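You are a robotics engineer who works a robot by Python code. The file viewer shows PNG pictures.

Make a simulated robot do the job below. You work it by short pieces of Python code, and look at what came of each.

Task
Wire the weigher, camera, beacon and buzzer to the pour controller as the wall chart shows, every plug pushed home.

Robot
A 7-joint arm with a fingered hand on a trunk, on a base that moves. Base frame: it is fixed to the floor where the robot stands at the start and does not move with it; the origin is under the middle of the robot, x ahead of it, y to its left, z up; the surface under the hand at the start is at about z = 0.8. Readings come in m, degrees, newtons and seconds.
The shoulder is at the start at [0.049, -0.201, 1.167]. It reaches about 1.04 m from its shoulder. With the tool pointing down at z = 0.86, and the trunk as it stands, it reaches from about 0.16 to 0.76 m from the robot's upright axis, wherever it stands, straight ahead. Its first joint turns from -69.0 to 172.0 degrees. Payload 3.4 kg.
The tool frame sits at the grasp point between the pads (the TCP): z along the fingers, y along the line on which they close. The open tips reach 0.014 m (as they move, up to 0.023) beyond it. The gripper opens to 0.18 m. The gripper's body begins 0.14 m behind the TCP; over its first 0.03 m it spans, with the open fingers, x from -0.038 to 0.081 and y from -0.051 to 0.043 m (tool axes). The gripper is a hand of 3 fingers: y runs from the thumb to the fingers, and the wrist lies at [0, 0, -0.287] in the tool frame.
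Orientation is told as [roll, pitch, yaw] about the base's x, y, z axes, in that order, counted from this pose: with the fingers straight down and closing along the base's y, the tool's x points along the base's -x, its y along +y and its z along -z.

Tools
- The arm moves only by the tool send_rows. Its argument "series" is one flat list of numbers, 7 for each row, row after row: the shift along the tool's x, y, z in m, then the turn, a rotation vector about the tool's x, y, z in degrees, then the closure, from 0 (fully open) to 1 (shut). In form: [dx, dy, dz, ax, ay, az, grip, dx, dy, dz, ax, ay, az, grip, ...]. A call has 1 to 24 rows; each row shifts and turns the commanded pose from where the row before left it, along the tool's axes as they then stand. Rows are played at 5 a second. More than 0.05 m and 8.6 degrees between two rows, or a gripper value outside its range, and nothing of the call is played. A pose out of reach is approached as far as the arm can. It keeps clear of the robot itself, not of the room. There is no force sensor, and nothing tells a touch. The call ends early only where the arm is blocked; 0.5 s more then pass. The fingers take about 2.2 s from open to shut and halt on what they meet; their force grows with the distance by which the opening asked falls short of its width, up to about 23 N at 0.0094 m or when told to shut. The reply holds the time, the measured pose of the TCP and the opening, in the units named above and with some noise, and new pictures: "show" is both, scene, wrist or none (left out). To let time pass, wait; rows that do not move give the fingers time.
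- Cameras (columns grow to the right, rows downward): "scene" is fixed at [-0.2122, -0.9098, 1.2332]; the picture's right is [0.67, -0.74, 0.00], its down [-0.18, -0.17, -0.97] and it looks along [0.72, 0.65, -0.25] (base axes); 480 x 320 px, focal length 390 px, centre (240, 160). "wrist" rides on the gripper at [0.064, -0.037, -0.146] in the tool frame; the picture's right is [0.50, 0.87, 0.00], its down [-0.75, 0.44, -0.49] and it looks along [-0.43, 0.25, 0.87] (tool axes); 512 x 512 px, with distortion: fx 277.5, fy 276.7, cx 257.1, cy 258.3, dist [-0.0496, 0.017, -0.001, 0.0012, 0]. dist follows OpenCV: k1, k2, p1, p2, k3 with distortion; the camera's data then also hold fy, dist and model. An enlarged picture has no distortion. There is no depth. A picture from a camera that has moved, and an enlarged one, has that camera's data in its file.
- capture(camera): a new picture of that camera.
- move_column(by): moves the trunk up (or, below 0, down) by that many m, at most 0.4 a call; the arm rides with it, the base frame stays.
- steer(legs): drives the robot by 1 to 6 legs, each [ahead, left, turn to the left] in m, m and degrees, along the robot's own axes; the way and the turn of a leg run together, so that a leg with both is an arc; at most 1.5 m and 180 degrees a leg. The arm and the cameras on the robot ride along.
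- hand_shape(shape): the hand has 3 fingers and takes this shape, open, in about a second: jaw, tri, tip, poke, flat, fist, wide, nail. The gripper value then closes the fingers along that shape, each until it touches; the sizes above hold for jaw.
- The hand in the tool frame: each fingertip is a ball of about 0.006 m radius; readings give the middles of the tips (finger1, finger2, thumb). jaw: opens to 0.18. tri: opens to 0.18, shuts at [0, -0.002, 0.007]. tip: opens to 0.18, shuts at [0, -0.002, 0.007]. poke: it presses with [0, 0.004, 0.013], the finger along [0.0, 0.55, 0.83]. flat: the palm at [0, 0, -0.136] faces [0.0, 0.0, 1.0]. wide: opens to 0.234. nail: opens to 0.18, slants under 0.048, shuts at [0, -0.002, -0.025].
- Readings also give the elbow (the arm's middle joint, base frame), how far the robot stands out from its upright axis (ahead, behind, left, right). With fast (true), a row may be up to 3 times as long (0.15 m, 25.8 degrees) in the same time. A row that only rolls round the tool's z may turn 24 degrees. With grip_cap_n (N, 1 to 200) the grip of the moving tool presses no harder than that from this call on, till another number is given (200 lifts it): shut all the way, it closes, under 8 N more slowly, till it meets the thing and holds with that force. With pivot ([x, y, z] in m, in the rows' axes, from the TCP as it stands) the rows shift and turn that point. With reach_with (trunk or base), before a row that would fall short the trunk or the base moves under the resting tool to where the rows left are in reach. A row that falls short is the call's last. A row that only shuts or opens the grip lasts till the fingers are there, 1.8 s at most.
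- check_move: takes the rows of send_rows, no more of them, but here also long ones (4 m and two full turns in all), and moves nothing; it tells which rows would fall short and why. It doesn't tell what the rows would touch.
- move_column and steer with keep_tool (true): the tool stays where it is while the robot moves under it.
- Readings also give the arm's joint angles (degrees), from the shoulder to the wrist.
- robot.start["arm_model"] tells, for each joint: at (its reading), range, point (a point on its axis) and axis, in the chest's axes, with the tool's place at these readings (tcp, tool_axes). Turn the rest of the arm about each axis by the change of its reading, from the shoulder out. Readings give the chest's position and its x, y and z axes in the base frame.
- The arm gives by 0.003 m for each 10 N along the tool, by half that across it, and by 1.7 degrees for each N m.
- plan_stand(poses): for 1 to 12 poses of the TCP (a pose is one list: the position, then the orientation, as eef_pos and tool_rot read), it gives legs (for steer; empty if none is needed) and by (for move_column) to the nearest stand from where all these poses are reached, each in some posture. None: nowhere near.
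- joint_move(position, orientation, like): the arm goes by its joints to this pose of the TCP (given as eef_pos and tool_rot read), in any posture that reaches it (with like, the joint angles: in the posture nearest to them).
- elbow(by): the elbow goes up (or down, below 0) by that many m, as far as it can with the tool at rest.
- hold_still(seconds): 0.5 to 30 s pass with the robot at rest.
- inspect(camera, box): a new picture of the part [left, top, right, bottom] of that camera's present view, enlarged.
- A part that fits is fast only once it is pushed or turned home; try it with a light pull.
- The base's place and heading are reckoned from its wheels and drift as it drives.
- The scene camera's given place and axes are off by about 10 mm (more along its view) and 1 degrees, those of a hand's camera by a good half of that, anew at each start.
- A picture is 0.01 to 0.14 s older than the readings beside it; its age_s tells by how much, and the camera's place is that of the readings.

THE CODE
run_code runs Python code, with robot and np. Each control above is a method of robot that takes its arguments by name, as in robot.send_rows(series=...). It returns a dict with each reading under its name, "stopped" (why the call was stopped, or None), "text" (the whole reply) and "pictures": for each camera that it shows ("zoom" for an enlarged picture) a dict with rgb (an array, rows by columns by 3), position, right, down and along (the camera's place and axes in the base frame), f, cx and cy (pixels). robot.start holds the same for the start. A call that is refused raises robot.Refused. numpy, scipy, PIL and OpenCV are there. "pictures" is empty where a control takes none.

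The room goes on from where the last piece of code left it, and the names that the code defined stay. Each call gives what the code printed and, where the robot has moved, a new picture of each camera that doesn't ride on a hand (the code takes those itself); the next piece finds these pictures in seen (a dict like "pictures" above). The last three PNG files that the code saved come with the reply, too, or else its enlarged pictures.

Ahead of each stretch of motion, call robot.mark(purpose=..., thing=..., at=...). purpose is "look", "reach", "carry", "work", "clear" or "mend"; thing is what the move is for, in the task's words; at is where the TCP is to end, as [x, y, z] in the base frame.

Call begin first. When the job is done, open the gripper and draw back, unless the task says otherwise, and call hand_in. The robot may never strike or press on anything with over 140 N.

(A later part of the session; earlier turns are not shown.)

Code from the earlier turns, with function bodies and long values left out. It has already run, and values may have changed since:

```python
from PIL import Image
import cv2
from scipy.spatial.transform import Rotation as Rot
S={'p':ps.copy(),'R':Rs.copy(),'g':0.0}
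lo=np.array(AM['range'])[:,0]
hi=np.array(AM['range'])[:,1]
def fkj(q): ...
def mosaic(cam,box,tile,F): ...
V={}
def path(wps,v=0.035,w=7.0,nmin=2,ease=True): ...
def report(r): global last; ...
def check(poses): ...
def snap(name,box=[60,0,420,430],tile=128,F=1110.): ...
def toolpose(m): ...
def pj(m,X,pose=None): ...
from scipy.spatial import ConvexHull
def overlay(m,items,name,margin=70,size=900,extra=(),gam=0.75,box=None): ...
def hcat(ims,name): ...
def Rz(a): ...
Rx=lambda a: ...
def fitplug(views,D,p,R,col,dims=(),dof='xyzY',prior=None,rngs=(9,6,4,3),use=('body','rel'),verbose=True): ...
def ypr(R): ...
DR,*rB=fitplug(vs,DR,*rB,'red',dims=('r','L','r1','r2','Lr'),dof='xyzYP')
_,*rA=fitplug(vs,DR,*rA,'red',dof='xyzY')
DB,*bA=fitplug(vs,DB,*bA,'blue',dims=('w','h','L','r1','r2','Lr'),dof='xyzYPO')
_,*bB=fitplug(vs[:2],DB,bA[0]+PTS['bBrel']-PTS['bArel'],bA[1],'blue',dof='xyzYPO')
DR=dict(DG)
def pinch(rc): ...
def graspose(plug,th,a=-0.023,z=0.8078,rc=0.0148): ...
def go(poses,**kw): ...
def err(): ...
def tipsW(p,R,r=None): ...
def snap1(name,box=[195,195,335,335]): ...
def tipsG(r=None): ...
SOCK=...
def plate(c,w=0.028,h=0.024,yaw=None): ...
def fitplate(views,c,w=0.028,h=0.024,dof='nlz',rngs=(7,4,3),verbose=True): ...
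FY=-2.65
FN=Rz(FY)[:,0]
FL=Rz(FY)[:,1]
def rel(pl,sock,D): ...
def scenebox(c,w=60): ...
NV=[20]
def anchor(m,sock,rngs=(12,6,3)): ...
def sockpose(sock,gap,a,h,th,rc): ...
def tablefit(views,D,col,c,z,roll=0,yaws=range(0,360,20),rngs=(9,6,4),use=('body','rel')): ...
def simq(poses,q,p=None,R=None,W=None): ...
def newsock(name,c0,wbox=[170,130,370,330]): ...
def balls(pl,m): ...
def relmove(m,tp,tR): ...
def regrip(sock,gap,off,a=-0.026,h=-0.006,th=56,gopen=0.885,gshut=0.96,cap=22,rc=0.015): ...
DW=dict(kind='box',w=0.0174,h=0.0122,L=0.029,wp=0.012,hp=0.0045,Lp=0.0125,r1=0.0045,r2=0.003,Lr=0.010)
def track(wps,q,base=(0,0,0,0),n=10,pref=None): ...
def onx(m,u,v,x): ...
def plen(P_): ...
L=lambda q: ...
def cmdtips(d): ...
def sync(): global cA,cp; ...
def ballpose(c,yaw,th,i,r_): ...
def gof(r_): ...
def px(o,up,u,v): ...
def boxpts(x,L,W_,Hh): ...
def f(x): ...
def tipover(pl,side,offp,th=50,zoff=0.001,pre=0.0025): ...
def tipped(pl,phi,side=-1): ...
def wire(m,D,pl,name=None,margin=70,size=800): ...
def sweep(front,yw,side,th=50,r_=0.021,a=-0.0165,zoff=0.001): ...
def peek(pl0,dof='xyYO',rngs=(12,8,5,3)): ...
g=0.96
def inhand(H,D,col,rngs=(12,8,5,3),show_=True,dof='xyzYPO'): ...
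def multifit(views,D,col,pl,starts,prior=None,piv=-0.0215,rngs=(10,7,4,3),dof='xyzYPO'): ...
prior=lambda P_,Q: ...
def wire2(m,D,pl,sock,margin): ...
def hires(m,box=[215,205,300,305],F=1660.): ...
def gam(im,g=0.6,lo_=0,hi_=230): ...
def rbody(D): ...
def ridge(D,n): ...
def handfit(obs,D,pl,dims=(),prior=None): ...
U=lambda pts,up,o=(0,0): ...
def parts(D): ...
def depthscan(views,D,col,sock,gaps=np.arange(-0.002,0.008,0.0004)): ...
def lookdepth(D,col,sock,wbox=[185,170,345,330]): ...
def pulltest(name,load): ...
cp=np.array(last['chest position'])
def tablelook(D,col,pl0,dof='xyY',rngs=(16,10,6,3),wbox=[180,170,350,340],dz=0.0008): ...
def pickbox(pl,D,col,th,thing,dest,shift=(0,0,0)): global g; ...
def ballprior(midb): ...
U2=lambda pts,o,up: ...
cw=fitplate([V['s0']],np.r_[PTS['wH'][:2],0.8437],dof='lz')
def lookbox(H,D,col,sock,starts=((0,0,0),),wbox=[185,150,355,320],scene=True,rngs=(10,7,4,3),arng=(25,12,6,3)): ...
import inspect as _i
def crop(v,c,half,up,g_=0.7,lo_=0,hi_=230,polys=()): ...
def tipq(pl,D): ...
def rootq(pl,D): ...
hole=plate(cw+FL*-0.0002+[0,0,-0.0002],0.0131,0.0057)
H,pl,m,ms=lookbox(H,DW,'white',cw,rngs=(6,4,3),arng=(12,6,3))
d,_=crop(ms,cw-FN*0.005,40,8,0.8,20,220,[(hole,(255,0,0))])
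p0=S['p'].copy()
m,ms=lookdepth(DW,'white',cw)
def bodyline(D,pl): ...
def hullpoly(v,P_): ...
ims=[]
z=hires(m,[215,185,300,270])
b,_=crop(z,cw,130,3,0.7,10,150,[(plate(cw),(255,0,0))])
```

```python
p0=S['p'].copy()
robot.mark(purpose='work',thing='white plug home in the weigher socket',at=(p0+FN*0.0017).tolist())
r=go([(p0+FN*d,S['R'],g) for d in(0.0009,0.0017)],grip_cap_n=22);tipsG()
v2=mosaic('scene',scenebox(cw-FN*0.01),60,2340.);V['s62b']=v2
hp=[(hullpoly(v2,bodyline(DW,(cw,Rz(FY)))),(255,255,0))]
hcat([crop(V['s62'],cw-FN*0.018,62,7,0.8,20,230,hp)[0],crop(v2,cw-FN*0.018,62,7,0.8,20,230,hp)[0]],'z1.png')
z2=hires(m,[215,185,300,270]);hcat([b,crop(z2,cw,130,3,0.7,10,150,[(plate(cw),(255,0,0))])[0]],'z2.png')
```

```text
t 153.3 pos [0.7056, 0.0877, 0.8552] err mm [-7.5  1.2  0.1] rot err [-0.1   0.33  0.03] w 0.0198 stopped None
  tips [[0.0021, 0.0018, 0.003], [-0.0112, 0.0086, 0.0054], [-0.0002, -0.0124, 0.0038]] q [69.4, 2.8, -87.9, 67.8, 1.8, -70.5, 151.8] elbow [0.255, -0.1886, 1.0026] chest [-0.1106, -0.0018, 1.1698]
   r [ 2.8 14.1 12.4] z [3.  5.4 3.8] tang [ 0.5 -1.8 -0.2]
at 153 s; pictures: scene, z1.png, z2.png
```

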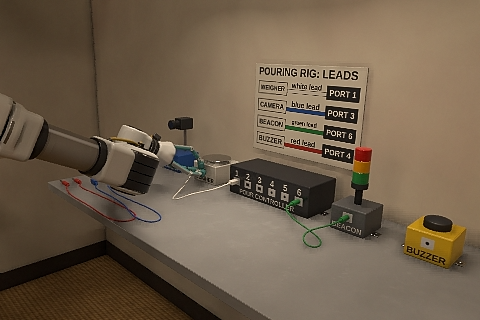

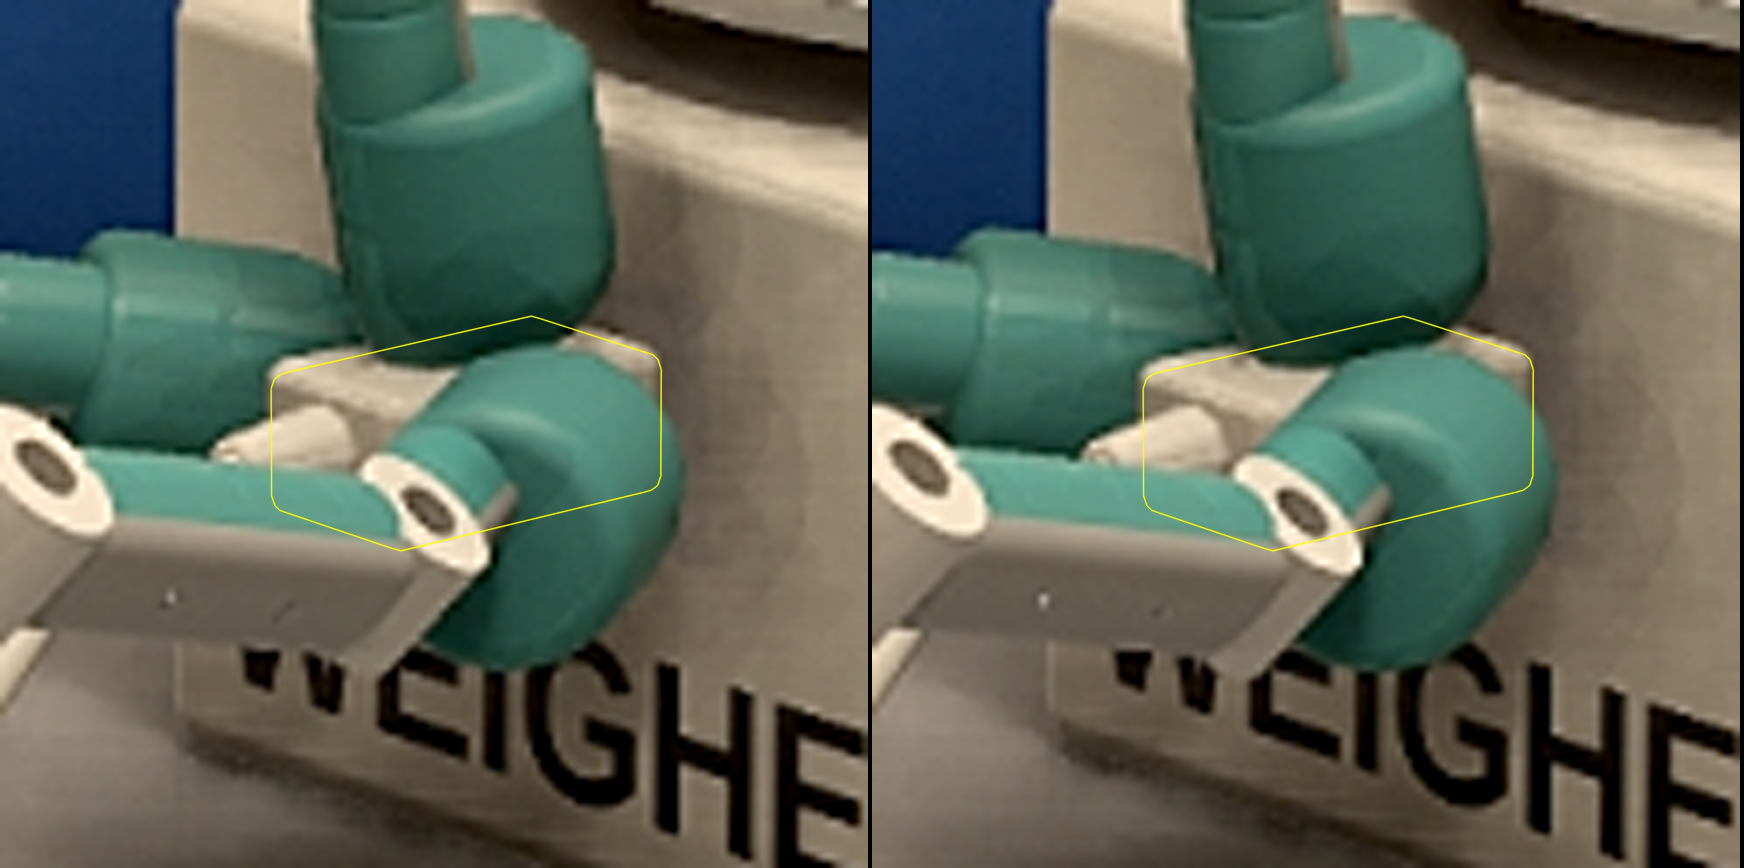

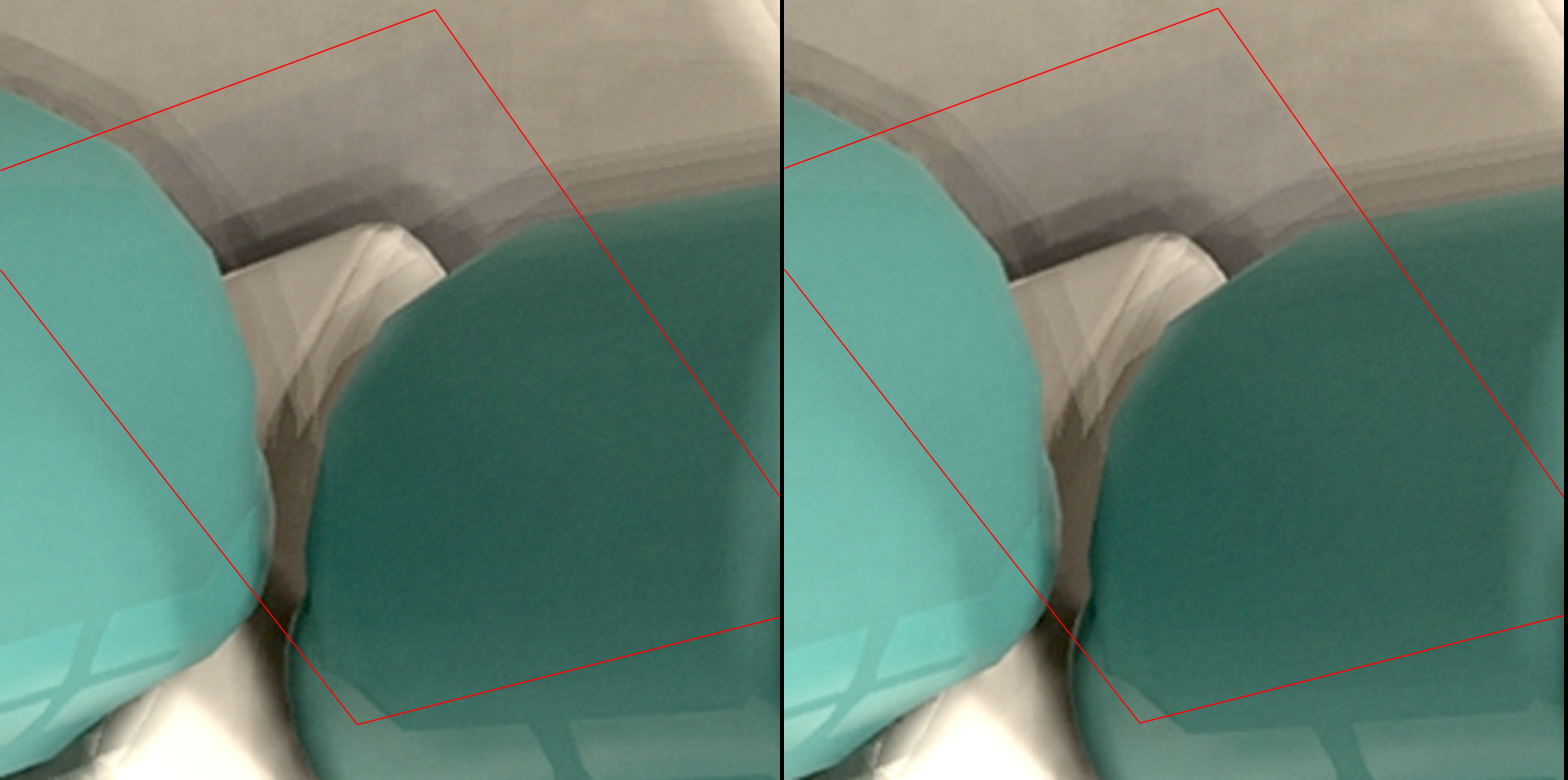

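```python
r=pulltest('white plug in the weigher',0.0075)
v3=mosaic('scene',scenebox(cw-FN*0.01),60,2340.)
hcat([crop(v2,cw-FN*0.018,62,7,0.8,20,230,hp)[0],crop(v3,cw-FN*0.018,62,7,0.8,20,230,hp)[0]],'z1.png')
z2=hires(m,[215,185,300,270]);hcat([crop(z2,cw,130,3,0.7,10,150)[0]],'z2.png')
```

```text
t 155.2 pos [0.7019, 0.0863, 0.8542] err mm [-0.7 -0.7 -0.9] rot err [0.04 0.18 0.23] w 0.0187 stopped None
  tips [[0.0071, 0.0051, 0.0057], [-0.0115, 0.0089, 0.0065], [0.0005, -0.0148, 0.0072]] q [68.9, 3.5, -87.5, 69.5, 1.0, -71.4, 151.9] elbow [0.2548, -0.192, 0.9994] chest [-0.107, -0.0012, 1.1698]
   r [ 8.7 14.5 14.8] z [5.7 6.5 7.2] tang [ 0.9 -2.   0.5]
at 155 s; pictures: scene, z1.png, z2.png
```

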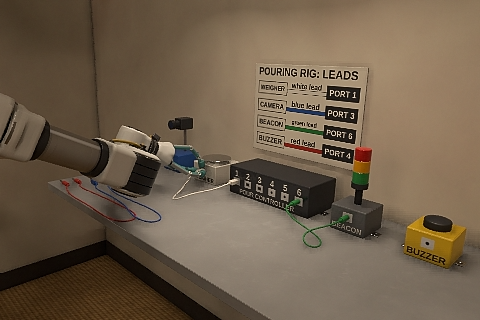

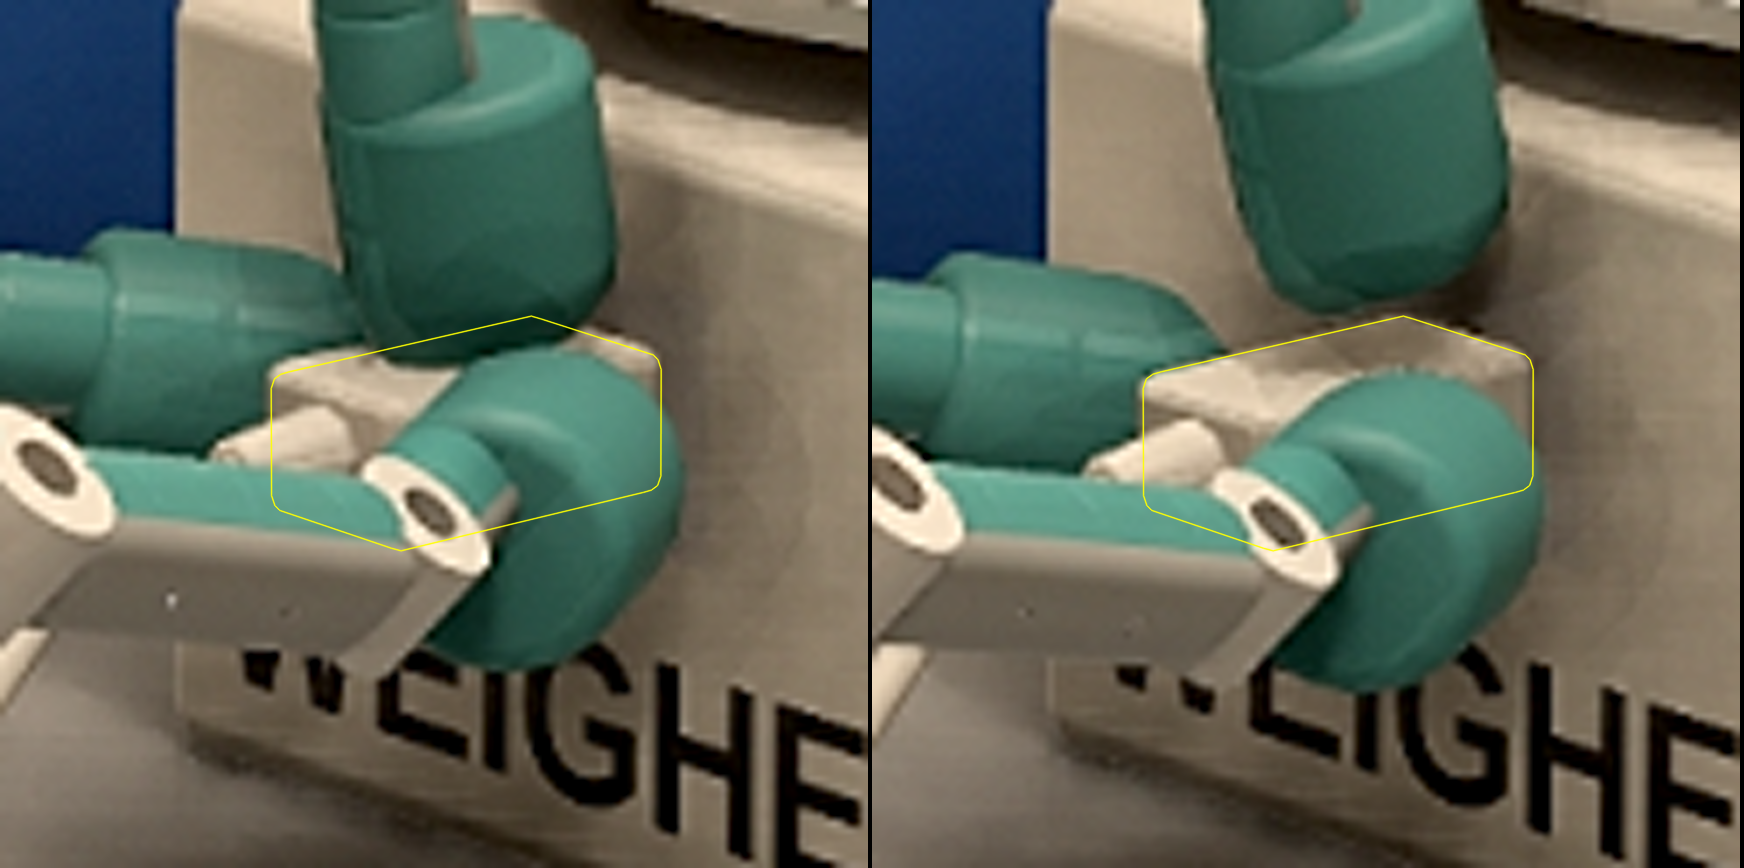

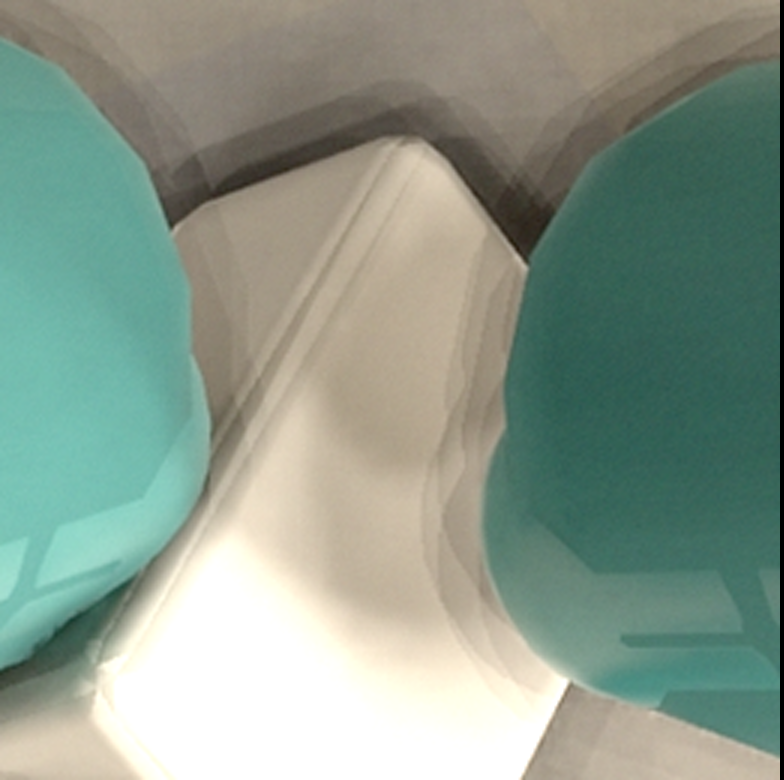

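```python
def topview(v,x0,x1,y0,y1,z=0.802,s=2000.,g_=0.7):
    # picture: up = +x, left = +y
    ys=np.arange(y1,y0,-1/s);xs=np.arange(x1,x0,-1/s);Y,X=np.meshgrid(ys,xs)
    uv=pj(v,np.c_[X.ravel(),Y.ravel(),np.full(X.size,z)]).reshape(*X.shape,2).astype(np.float32)
    im=gam(cv2.remap(v['rgb'],uv[...,0],uv[...,1],cv2.INTER_CUBIC).astype(float),g_)
    im=np.ascontiguousarray(im)
    for x in np.arange(np.ceil(x0*20)/20,x1,0.05): cv2.line(im,(0,int((x1-x)*s)),(12,int((x1-x)*s)),(255,255,0));cv2.putText(im,'%.2f'%x,(14,int((x1-x)*s)+4),0,0.4,(255,255,0))
    for y in np.arange(np.ceil(y0*20)/20,y1,0.05): cv2.line(im,(int((y1-y)*s),0),(int((y1-y)*s),12),(255,255,0));cv2.putText(im,'%.2f'%y,(int((y1-y)*s)-14,26),0,0.4,(255,255,0))
    return im
v=mosaic('scene',[45,165,215,235],60,2340.);V['s63']=v
Image.fromarray(gam(v['rgb'].astype(float),0.75)).resize((v['rgb'].shape[1]*3//2,v['rgb'].shape[0]*3//2),Image.LANCZOS).save('z1.png')
hcat([topview(v,0.28,0.75,-0.15,0.5)],'z2.png')
print(list(V.keys()));print(last['joint angles'],lo,hi,cp)
```

```text
['w0', 's0', 'w1', 'w2', 'w3', 'w4', 'w5', 'w6', 'w7', 'w8', 'w9', 's9', 'w10', 's10', 'w21', 's21', 'w22', 's22', 'w23', 'w24', 's24', 'w25', 's25', 'w26', 's26', 'w27', 's27', 'w28', 's28', 'w29', 's29', 'sA', 'w30', 'w31', 'w32', 'sA2', 'w33', 'w34', 'w35', 'w36', 's36', 'w37', 's37', 'w38', 's38', 'w39', 's39', 'w40', 's40', 'w41', 's41', 'w42', 'w43', 'w44', 'w45', 'w46', 'w47', 'w48', 'w49', 'w50', 'w51', 's51', 'w52', 's52', 'w53', 's53', 'w54', 's54', 'w55', 's55', 'w56', 's56', 'sP1', 'sWA', 'w57', 'w58', 'w59', 's59', 'w60', 's60', 'w61', 's61', 'w62', 's62', 's62b', 's63']
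[68.9, 3.5, -87.5, 69.5, 1.0, -71.4, 151.9] [ -66.  -23. -147.    2. -164. -115. -172.] [170. 147. 147. 144. 164. 115. 172.] [-0.1085 -0.0043  1.1703]
at 155 s; pictures: z1.png, z2.png
```

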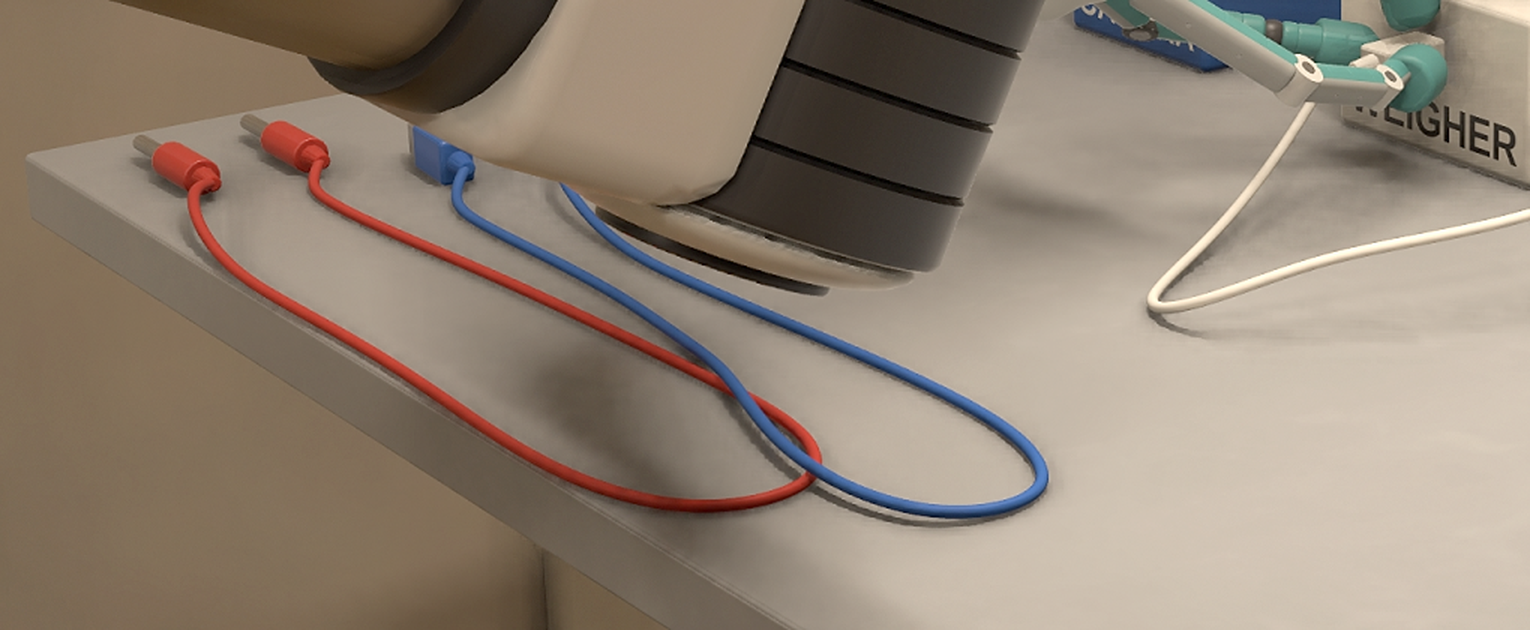

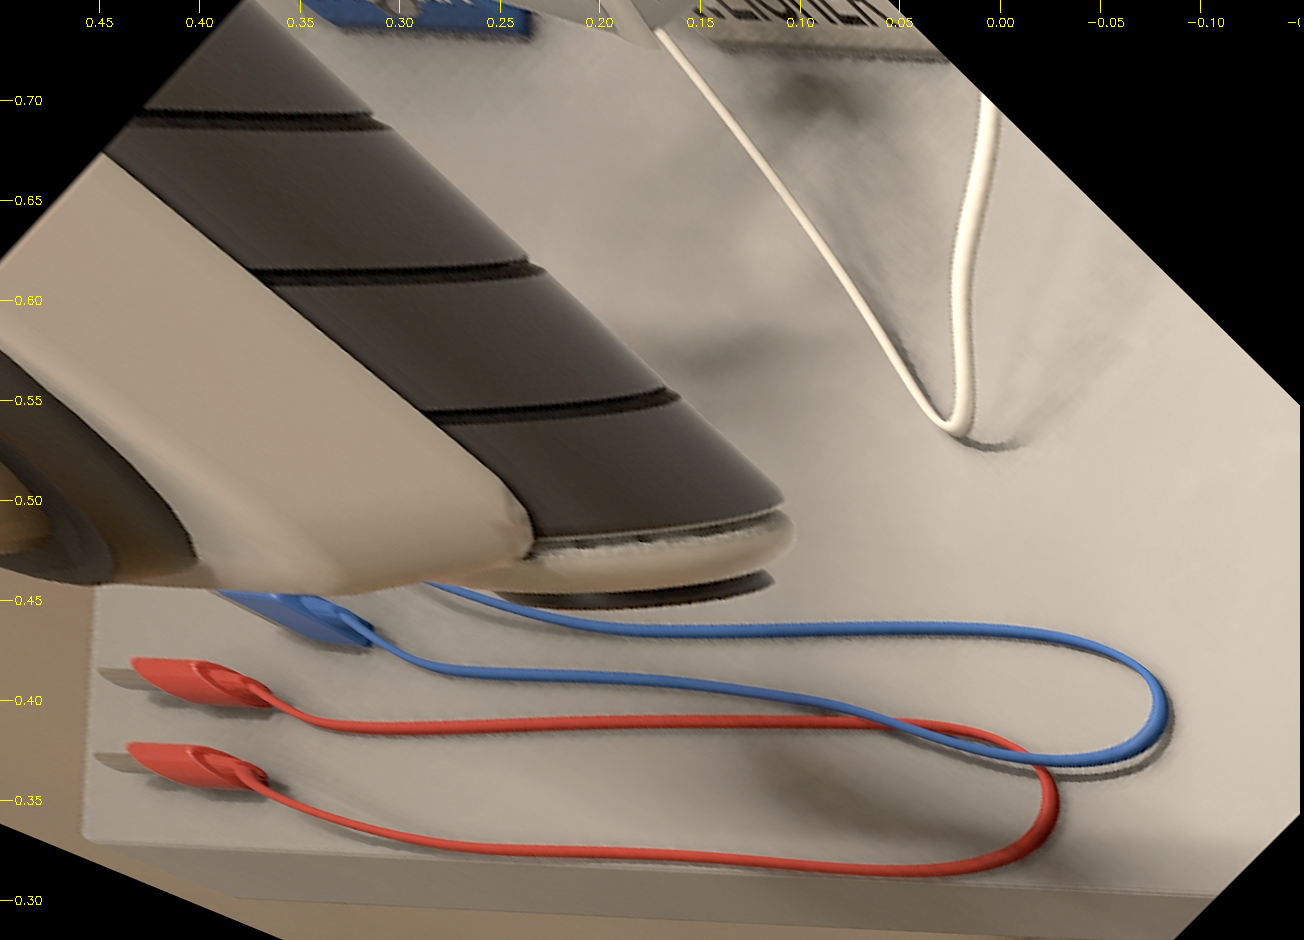

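```python
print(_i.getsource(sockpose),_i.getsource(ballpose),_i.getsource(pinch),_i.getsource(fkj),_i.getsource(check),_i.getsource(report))
print(bA,bB,rA,rB,SOCK)
print({k:v for k,v in last.items() if k not in('pictures','text')})
cc=np.array([0.7354,0.2874,0.8445]);c3=np.array(SOCK['p3']);c4=np.array(SOCK['p4']);cz=np.array([0.690,-0.6835,0.8437])
def gp_(p,yaw,th=50): return graspose((np.array([p[0],p[1],0.806]),Rz(yaw)),th,a=-0.0215,z=0.804,rc=0.0165)
def sp_(c,th=59): return sockpose(c,0,-0.0215,0.002,th,0.015)
W=[('bB',*gp_((0.493,0.3385),82)),('cam',*sp_(cc)),('bA',*gp_((0.424,0.347),82)),('p3',*sp_(c3)),('rB',*gp_((0.4032,0.3973),87,52)),('p4',*sp_(c4,56)),('rA',*gp_((0.3618,0.3993),87.6,52))]
for b in [(0,0,0,0),(0,0.12,0,0),(0,0.2,0,0),(0.08,0.15,0,0),(-0.05,0.25,0,0)]:
    print(b);track(W,last['joint angles'],np.array(b,float))
```

```text
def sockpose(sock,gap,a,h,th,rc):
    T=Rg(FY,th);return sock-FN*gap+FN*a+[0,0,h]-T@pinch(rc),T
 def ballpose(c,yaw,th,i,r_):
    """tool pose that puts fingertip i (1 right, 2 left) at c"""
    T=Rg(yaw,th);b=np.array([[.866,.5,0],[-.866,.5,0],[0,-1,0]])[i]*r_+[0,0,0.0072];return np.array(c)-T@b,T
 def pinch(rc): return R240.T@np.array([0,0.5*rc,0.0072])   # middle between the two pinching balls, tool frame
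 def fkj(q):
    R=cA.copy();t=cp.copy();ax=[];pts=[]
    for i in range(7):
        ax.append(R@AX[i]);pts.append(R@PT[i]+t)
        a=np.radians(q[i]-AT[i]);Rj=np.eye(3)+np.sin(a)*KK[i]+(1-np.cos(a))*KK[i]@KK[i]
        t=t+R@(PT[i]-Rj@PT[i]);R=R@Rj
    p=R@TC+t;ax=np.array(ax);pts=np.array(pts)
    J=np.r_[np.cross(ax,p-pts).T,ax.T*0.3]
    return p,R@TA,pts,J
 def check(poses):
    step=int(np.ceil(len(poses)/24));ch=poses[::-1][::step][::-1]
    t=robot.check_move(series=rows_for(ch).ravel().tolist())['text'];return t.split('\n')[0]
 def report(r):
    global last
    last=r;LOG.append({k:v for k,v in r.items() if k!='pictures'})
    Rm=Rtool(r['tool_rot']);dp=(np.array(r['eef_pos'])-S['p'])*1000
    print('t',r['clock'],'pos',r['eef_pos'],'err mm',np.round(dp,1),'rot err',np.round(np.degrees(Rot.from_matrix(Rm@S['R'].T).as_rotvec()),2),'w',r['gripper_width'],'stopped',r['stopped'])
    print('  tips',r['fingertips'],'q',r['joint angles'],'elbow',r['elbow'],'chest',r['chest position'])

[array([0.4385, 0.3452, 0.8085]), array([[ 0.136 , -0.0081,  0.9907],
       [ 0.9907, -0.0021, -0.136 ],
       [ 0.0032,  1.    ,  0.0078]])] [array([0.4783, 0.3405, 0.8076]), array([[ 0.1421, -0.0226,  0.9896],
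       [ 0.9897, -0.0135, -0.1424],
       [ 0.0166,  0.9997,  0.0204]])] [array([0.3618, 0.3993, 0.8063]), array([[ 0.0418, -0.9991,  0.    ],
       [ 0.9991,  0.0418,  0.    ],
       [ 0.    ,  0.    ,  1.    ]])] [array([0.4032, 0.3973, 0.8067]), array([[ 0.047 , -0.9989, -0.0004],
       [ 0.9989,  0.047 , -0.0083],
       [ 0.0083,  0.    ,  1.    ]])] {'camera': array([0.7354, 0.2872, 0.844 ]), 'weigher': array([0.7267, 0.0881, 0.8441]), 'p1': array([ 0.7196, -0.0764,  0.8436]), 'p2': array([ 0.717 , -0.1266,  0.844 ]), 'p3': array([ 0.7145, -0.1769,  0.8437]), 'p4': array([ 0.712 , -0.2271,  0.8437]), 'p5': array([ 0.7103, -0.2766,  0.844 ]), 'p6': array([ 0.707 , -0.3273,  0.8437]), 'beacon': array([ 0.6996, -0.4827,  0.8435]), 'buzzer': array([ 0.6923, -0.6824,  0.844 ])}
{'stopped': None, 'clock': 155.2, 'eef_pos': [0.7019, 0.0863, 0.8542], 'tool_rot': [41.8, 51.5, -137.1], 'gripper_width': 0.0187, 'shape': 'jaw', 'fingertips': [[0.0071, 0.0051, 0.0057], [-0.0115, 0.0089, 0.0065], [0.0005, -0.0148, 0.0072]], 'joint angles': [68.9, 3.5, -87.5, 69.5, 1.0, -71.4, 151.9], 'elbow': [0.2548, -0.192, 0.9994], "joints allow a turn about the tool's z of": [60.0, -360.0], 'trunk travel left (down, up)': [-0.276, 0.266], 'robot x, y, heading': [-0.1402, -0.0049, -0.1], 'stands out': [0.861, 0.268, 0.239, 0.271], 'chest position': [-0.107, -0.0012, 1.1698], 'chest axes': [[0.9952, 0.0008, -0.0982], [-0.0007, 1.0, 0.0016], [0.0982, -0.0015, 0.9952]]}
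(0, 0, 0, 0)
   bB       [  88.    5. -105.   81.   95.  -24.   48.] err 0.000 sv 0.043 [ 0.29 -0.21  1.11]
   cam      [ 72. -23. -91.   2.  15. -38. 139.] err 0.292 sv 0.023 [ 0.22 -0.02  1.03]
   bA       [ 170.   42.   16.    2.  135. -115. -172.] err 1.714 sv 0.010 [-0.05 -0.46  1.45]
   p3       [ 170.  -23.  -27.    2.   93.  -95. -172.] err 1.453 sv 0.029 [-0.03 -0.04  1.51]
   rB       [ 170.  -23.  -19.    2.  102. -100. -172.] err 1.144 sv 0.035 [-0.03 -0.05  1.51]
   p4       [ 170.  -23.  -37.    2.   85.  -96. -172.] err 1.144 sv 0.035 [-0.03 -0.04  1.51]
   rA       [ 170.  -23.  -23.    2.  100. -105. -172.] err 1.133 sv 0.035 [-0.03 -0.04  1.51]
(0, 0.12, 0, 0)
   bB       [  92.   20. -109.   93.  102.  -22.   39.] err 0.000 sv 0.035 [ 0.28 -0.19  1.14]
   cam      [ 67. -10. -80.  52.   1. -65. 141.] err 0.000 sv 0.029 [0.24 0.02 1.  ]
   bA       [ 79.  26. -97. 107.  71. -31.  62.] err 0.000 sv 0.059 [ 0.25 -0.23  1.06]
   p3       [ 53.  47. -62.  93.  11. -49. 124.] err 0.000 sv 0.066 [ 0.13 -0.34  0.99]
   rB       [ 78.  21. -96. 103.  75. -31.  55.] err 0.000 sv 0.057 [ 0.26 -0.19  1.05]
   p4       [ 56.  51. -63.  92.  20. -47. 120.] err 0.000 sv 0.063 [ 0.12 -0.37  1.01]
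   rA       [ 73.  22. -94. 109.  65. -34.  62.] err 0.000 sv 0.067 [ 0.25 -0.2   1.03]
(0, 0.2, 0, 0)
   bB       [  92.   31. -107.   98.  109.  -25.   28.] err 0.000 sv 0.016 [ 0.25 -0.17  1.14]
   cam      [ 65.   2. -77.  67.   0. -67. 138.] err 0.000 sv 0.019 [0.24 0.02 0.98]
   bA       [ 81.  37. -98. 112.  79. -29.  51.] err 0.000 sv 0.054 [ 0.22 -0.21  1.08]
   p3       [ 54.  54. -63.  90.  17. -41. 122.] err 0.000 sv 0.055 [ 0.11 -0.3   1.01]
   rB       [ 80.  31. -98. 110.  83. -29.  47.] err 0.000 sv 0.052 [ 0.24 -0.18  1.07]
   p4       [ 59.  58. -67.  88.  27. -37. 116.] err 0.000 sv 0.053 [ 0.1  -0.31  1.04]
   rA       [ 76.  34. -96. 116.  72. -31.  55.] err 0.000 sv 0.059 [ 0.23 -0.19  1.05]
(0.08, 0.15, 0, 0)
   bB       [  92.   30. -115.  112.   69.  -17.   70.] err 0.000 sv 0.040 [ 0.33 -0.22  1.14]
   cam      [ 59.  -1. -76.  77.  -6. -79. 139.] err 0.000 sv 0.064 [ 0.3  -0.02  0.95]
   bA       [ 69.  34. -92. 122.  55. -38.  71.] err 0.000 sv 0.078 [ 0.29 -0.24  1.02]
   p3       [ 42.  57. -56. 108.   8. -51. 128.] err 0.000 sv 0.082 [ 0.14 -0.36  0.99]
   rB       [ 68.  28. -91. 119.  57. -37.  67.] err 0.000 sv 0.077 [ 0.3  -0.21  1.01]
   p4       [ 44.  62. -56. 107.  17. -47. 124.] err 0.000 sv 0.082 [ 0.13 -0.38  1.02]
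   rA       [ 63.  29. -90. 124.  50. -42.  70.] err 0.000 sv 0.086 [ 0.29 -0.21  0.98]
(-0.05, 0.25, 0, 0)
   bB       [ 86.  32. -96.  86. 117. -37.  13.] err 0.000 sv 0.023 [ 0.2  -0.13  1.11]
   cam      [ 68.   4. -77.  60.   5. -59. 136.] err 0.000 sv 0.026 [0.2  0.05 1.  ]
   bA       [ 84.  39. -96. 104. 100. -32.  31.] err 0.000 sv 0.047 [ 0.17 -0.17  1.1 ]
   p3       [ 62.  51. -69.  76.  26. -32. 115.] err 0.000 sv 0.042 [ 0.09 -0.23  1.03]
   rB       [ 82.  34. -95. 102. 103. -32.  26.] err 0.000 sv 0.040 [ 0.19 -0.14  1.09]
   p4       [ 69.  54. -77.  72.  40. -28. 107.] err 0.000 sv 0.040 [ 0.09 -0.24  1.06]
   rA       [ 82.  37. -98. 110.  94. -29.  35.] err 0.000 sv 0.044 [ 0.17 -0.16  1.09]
at 155 s; pictures: none, as the robot has not moved
```

```python
ywB=81.8;atB=sweep(bB[0],ywB,-1,a=-0.018)
hp_,hR_,hg_=atB(-0.023,0.016);db=np.array([0.05,0.15,0])
hov=hp_+[0,0,0.055]-Rz(ywB)[:,0]*0.02
p0=S['p'].copy();R0=S['R'].copy()
rel_=[(p0,R0,0.90),(p0-FN*0.001+[0,0,0.001],R0,0.87)]
sv=dict(S);S.update(p=rel_[-1][0],g=0.87)
poses=rel_+path([(p0-FN*0.022+[0,0,0.022],R0,0.86),(p0-FN*0.09+[0,0.02,0.045],Rz(15)@R0,0.85),(hov-db,hR_,hg_)],v=0.035,w=7);S.update(sv)
print(len(poses),hov,check(poses))
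o=simq(poses,last['joint angles'])
for q_,pts in o[::3]+o[-1:]: print(np.round(q_),np.round(pts[3],2),np.round(pts[5],2))
```

```text
19 [0.4743 0.3039 0.8827] every row is in reach
[ 69.   3. -88.  69.   1. -72. 152.] [ 0.25 -0.19  1.  ] [0.45 0.11 0.99]
[ 69.   5. -86.  77.   1. -77. 151.] [ 0.25 -0.21  1.  ] [0.42 0.11 1.02]
[ 68.  18. -88. 102.   3. -70. 142.] [ 0.24 -0.29  1.  ] [0.35 0.05 1.04]
[ 71.  29. -90. 113.  11. -54. 130.] [ 0.23 -0.36  1.02] [ 0.33 -0.01  1.05]
[ 78.  35. -96. 118.  25. -41. 116.] [ 0.23 -0.4   1.07] [ 0.33 -0.05  1.06]
[  92.   35. -107.  119.   49.  -27.   96.] [ 0.24 -0.4   1.14] [ 0.36 -0.06  1.07]
[ 109.   29. -122.  115.   87.  -12.   64.] [ 0.25 -0.37  1.23] [ 0.39 -0.06  1.07]
[ 109.   29. -122.  115.   87.  -12.   64.] [ 0.25 -0.37  1.23] [ 0.39 -0.06  1.07]
at 155 s; pictures: scene
```

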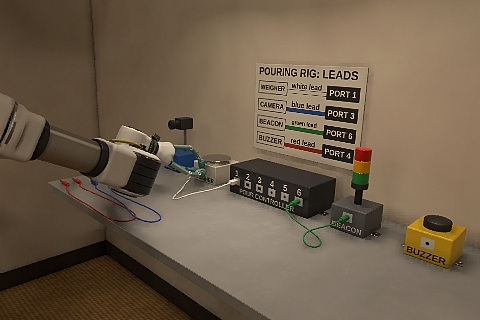

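```python
robot.mark(purpose='clear',thing='white plug in the weigher',at=(p0-FN*0.022+[0,0,0.022]).tolist())
k=6
r=go(poses[:k],grip_cap_n=18) if False else None
r=go(poses,grip_cap_n=18)
robot.mark(purpose='reach',thing='blue plug',at=hov.tolist())
r=robot.steer(legs=[[0.05,0.15,0]]);report(r);print(r['robot x, y, heading']);S['p']=S['p']+db;sync()
```

```text
t 159.6 pos [0.4262, 0.1541, 0.8841] err mm [1.9 0.2 1.4] rot err [  26.55   49.07 -151.44] w 0.0272 stopped None
  tips [[0.0176, 0.0097, 0.0065], [-0.0172, 0.0094, 0.0067], [0.0, -0.0202, 0.0082]] q [111.4, 27.3, -125.5, 115.0, 86.2, -8.7, 66.0] elbow [0.2526, -0.354, 1.2483] chest [-0.1063, -0.0022, 1.1675]
t 161.6 pos [0.4738, 0.3077, 0.8827] err mm [ 49.5 153.8   0. ] rot err [  25.97   49.02 -151.52] w 0.0272 stopped None
  tips [[0.0176, 0.0097, 0.0065], [-0.0172, 0.0094, 0.0067], [0.0, -0.0202, 0.0082]] q [111.6, 27.1, -125.4, 114.9, 88.3, -9.1, 64.3] elbow [0.3021, -0.2002, 1.2478] chest [-0.0584, 0.1508, 1.1676]
[-0.0939, 0.15, -0.2]
sync [0.4726 0.3084 0.8822] shift mm [-1.7  4.6 -0.5] deg [0.07 0.05 0.03]
at 162 s; pictures: scene
```

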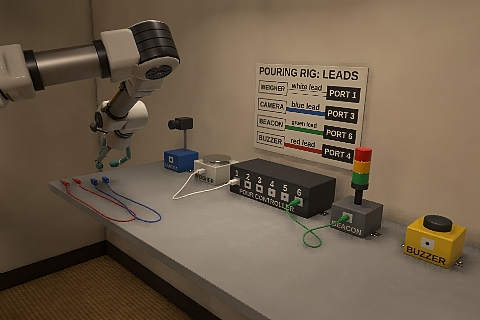

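```python
import types,builtins
def gl(c):
    s=set(c.co_names)
    for k in c.co_consts:
        if isinstance(k,types.CodeType): s|=gl(k)
    return s
use={}
for n,f_ in list(globals().items()):
    if isinstance(f_,types.FunctionType) and f_.__globals__ is globals():
        for k in gl(f_.__code__):
            if k in globals() and not callable(globals()[k]) and not isinstance(globals()[k],types.ModuleType): use.setdefault(k,[]).append(n)
for k,v_ in use.items(): print(k,v_[:6])
```

```text
robot ['zoom', 'mosaic', 'play', 'check', 'now', 'pulltest']
Z ['P', 'Rr']
R0 ['Rtool', 'rotof']
ps ['toolray']
Rs ['toolray']
n ['F']
S ['rows_for', 'path', 'report', 'play', 'snap', 'now']
AM ['fk']
cA ['fk', 'fkj', 'sync']
cp ['fk', 'fkj', 'sync']
hi ['ik', 'ik2', 'track']
lo ['ik', 'ik2', 'track']
x ['ik', 'circ', 'BA', 'fitplug', 'fitplate', 'anchor']
TA ['fkj']
AX ['fkj']
TC ['fkj']
KK ['fkj']
PT ['fkj']
AT ['fkj']
mid ['ik2', 'track']
last ['report', 'snap', 'tipsW', 'tipsG', 'sync']
LOG ['report']
V ['snap', 'refine', 'sheet', 'BA', 'addplate', 'scenebox']
OBS ['refine', 'BA', 'addplate']
tc_nom ['toolpose']
Rc_nom ['toolpose']
CAL ['campose', 'BA']
PTS ['BA']
SIL ['BA']
R240 ['Rg', 'pinch']
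FP ['onface', 'fitplate']
FN ['onface', 'fitplate', 'tool_for', 'tool_for2', 'rel', 'depthfit']
FL ['plate', 'fitplate', 'rel', 'insock', 'ff']
FY ['tool_for', 'tool_for2', 'rel', 'depthfit', 'sockpose', 'insock']
TH ['tool_for']
NV ['look', 'look_in', 'newsock', 'peek', 'inhand', 'lookbox']
k ['L']
s0 ['L']
m ['f']
o_ ['f']
oB ['f']
up_ ['f']
oA ['f']
DW ['peek']
plU ['peek']
ims ['peek']
yw ['peek']
midb ['prior']
SPH ['rbody']
g ['pickbox']
sa ['ff']
cw ['ff']
ds ['ff']
wa ['ff']
z ['ff']
wp ['ff']
ms ['ff']
dw ['ff']
at 162 s; pictures: none, as the robot has not moved
```

```python
R0=np.diag([-1.,1,-1]);report(last)
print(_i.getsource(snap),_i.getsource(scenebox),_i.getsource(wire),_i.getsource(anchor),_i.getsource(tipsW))
c_=robot.capture(camera='wrist')['pictures']['wrist'];Image.fromarray(gam(c_['rgb'].astype(float),0.75)).resize((1024,1024),Image.LANCZOS).save('z2.png')
ms=mosaic('scene',[50,165,125,200],40,2340.);V['sB']=ms
DB=dict(DB,w=0.0177,h=0.0124,L=0.0296,rho=0.0015)
hcat([overlay(ms,[(DB,*bA),(DB,*bB),(DR,*rA),(DR,*rB)],None,30,1400)],'z1.png')
```

```text
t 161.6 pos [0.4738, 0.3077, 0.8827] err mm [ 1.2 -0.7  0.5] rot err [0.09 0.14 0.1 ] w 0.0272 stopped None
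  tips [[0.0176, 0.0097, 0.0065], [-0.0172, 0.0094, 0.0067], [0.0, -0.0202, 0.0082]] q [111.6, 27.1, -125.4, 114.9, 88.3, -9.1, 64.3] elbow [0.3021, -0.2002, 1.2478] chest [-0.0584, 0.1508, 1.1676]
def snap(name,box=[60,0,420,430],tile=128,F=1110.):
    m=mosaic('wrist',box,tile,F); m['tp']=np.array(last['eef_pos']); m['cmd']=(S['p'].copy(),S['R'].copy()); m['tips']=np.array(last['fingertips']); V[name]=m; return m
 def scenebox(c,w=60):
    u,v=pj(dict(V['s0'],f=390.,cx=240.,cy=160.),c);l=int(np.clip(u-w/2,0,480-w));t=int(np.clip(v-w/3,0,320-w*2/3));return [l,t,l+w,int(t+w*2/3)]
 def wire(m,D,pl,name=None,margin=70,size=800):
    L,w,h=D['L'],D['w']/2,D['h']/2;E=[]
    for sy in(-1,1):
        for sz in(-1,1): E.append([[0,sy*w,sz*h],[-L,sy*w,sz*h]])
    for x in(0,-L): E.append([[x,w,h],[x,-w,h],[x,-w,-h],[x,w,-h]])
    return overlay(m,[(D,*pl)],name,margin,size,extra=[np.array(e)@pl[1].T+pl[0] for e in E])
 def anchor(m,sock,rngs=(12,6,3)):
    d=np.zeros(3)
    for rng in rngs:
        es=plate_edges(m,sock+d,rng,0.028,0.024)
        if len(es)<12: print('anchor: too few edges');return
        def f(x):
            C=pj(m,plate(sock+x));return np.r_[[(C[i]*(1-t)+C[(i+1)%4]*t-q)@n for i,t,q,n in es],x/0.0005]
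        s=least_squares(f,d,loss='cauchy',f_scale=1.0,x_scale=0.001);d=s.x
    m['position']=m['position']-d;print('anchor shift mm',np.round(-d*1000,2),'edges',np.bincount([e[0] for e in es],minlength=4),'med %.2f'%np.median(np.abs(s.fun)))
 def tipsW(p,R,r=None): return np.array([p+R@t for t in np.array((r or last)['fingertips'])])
at 162 s; pictures: z2.png, z1.png
```

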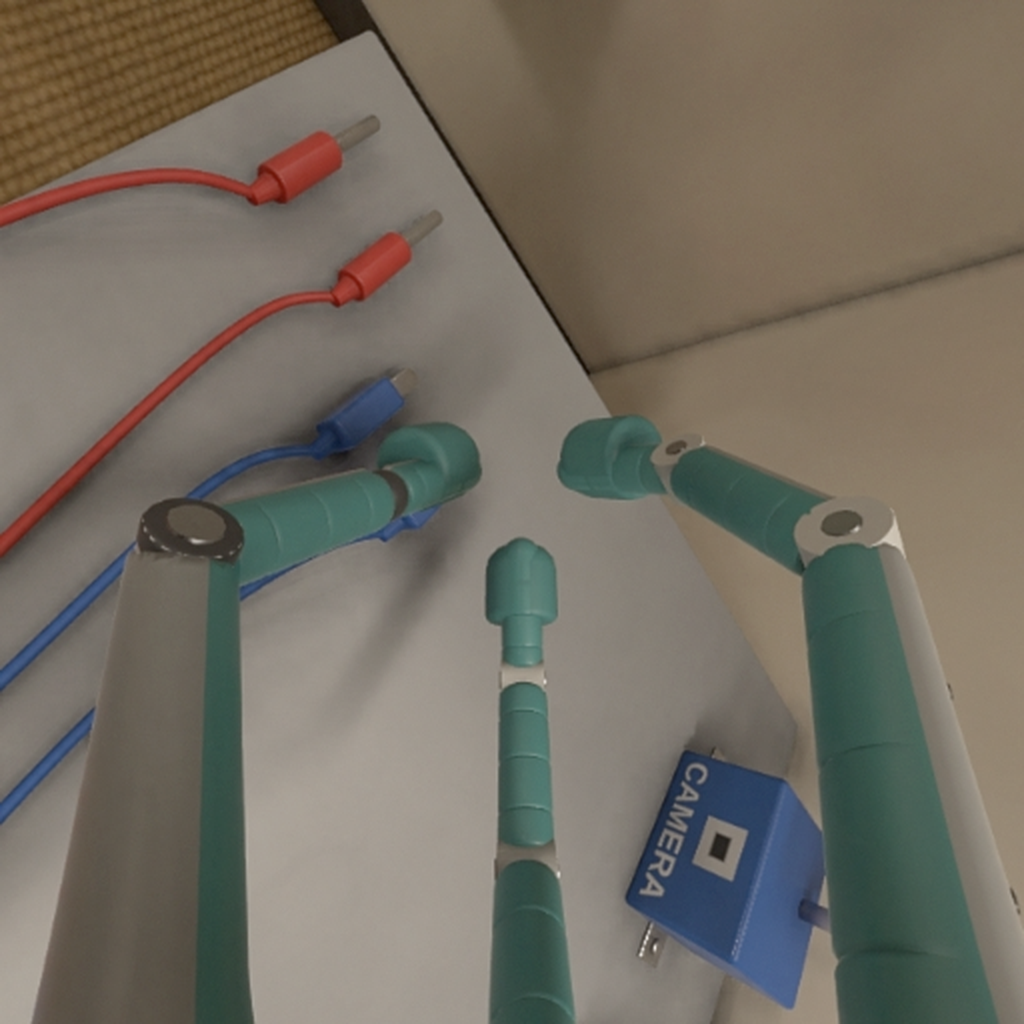

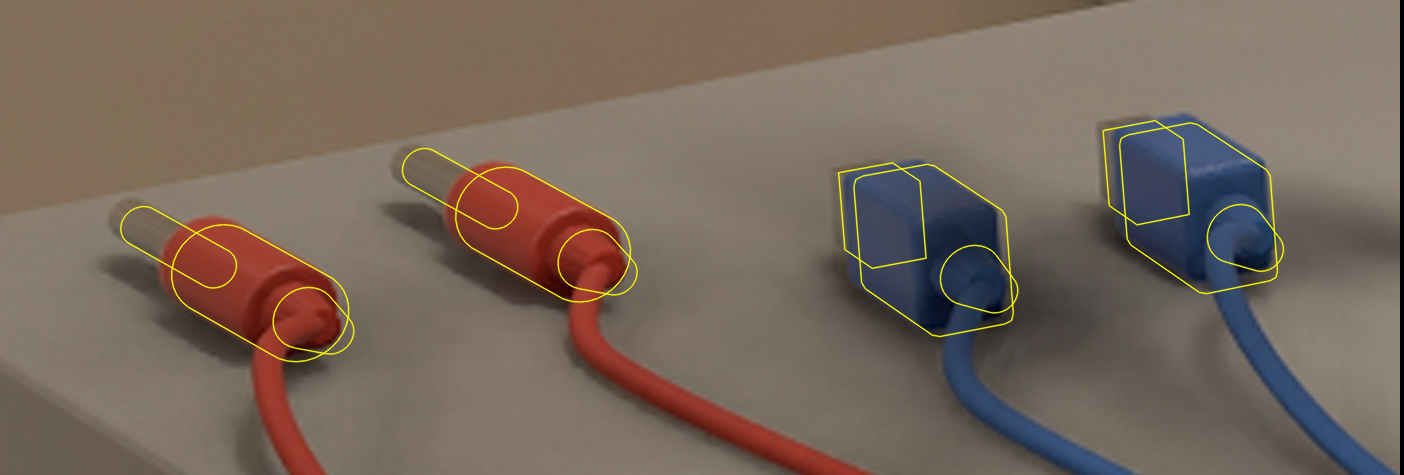

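```python
NV[0]=63;m=snap('w63',[110,45,260,285],tile=85);o=toolpose(m)[0]-S['p'];print(np.round(o*1000,2),m['spread'])
Rerr=toolpose(m)[1]@S['R'].T;print(np.round(Rot.from_matrix(Rerr).as_rotvec(degrees=True),2))
m['position']=m['position']-o+[0,0,0.0008]
F={}
for nm,D,p_,col in(('bA',DB,bA,'blue'),('rA',DR,rA,'red'),('rB',DR,rB,'red')):
    yw_=ypr(p_[1])[0];R_=Rz(yw_)@(Rx(90) if col=='blue' else np.eye(3));c_=np.r_[p_[0][:2],0.80885 if col=='blue' else 0.8067]
    _,*q_=fitplug([m],D,c_,R_,col,dof='xyY',use=('body','rel','pin'),rngs=(16,10,6,3));F[nm]=q_
    _,*q2=fitplug([ms],D,c_,R_,col,dof='xyY',use=('body','rel','pin'),rngs=(8,6,4,3));F[nm+'s']=q2
_,*q2=fitplug([ms],DB,np.r_[bB[0][:2],0.80885],Rz(81.8)@Rx(90),'blue',dof='xyY',use=('body','rel','pin'),rngs=(8,6,4,3));F['bBs']=q2
hcat([overlay(m,[(DB,*F['bA']),(DR,*F['rA']),(DR,*F['rB']),(DB,F['bBs'][0]+F['bA'][0]-F['bAs'][0],F['bBs'][1])],None,30,1100)],'z1.png')
mc=snap1('w63c',[320,385,400,465]);mc['position']=mc['position']-(toolpose(mc)[0]-S['p'])+[0,0,0.0008]
print(fitplate([V['s0']],cc,dof='lz'),fitplate([mc],cc,dof='lz',rngs=(12,6,3)))
hcat([crop(mc,cc,80,5,polys=[(plate(cc),(255,0,0)),(plate(cc,0.013,0.009),(255,255,0))])[0]],'z2.png')
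```

```text
[ 2.25  0.82 -0.73] [0. 0. 0.]
[0.08 0.19 0.04]
fit n [200] med 0.59 p [0.4385 0.3444 0.8088] yaw 82.1 pitch(up) -0.0 roll 90.0 {}
fit n [53] med 0.16 p [0.4379 0.3468 0.8088] yaw 82.0 pitch(up) -0.0 roll 90.0 {}
fit n [210] med 0.47 p [0.3621 0.3989 0.8067] yaw 87.1 pitch(up) -0.0 roll 0.0 {}
fit n [70] med 0.17 p [0.3615 0.4025 0.8067] yaw 87.7 pitch(up) -0.0 roll 0.0 {}
fit n [202] med 0.67 p [0.4033 0.3968 0.8067] yaw 87.3 pitch(up) -0.0 roll 0.0 {}
fit n [74] med 0.17 p [0.4029 0.4003 0.8067] yaw 87.6 pitch(up) -0.0 roll 0.0 {}
fit n [57] med 0.09 p [0.4777 0.3412 0.8088] yaw 81.9 pitch(up) 0.0 roll 90.0 {}
plate n [38] med 0.17 [0.7354 0.2872 0.8446] off plane -0.76 size 28.00 24.00
plate n [119] med 0.23 [0.7353 0.285  0.8453] off plane -0.76 size 28.00 24.00
[0.7354 0.2872 0.8446] [0.7353 0.285  0.8453]
at 162 s; pictures: z1.png, z2.png
```

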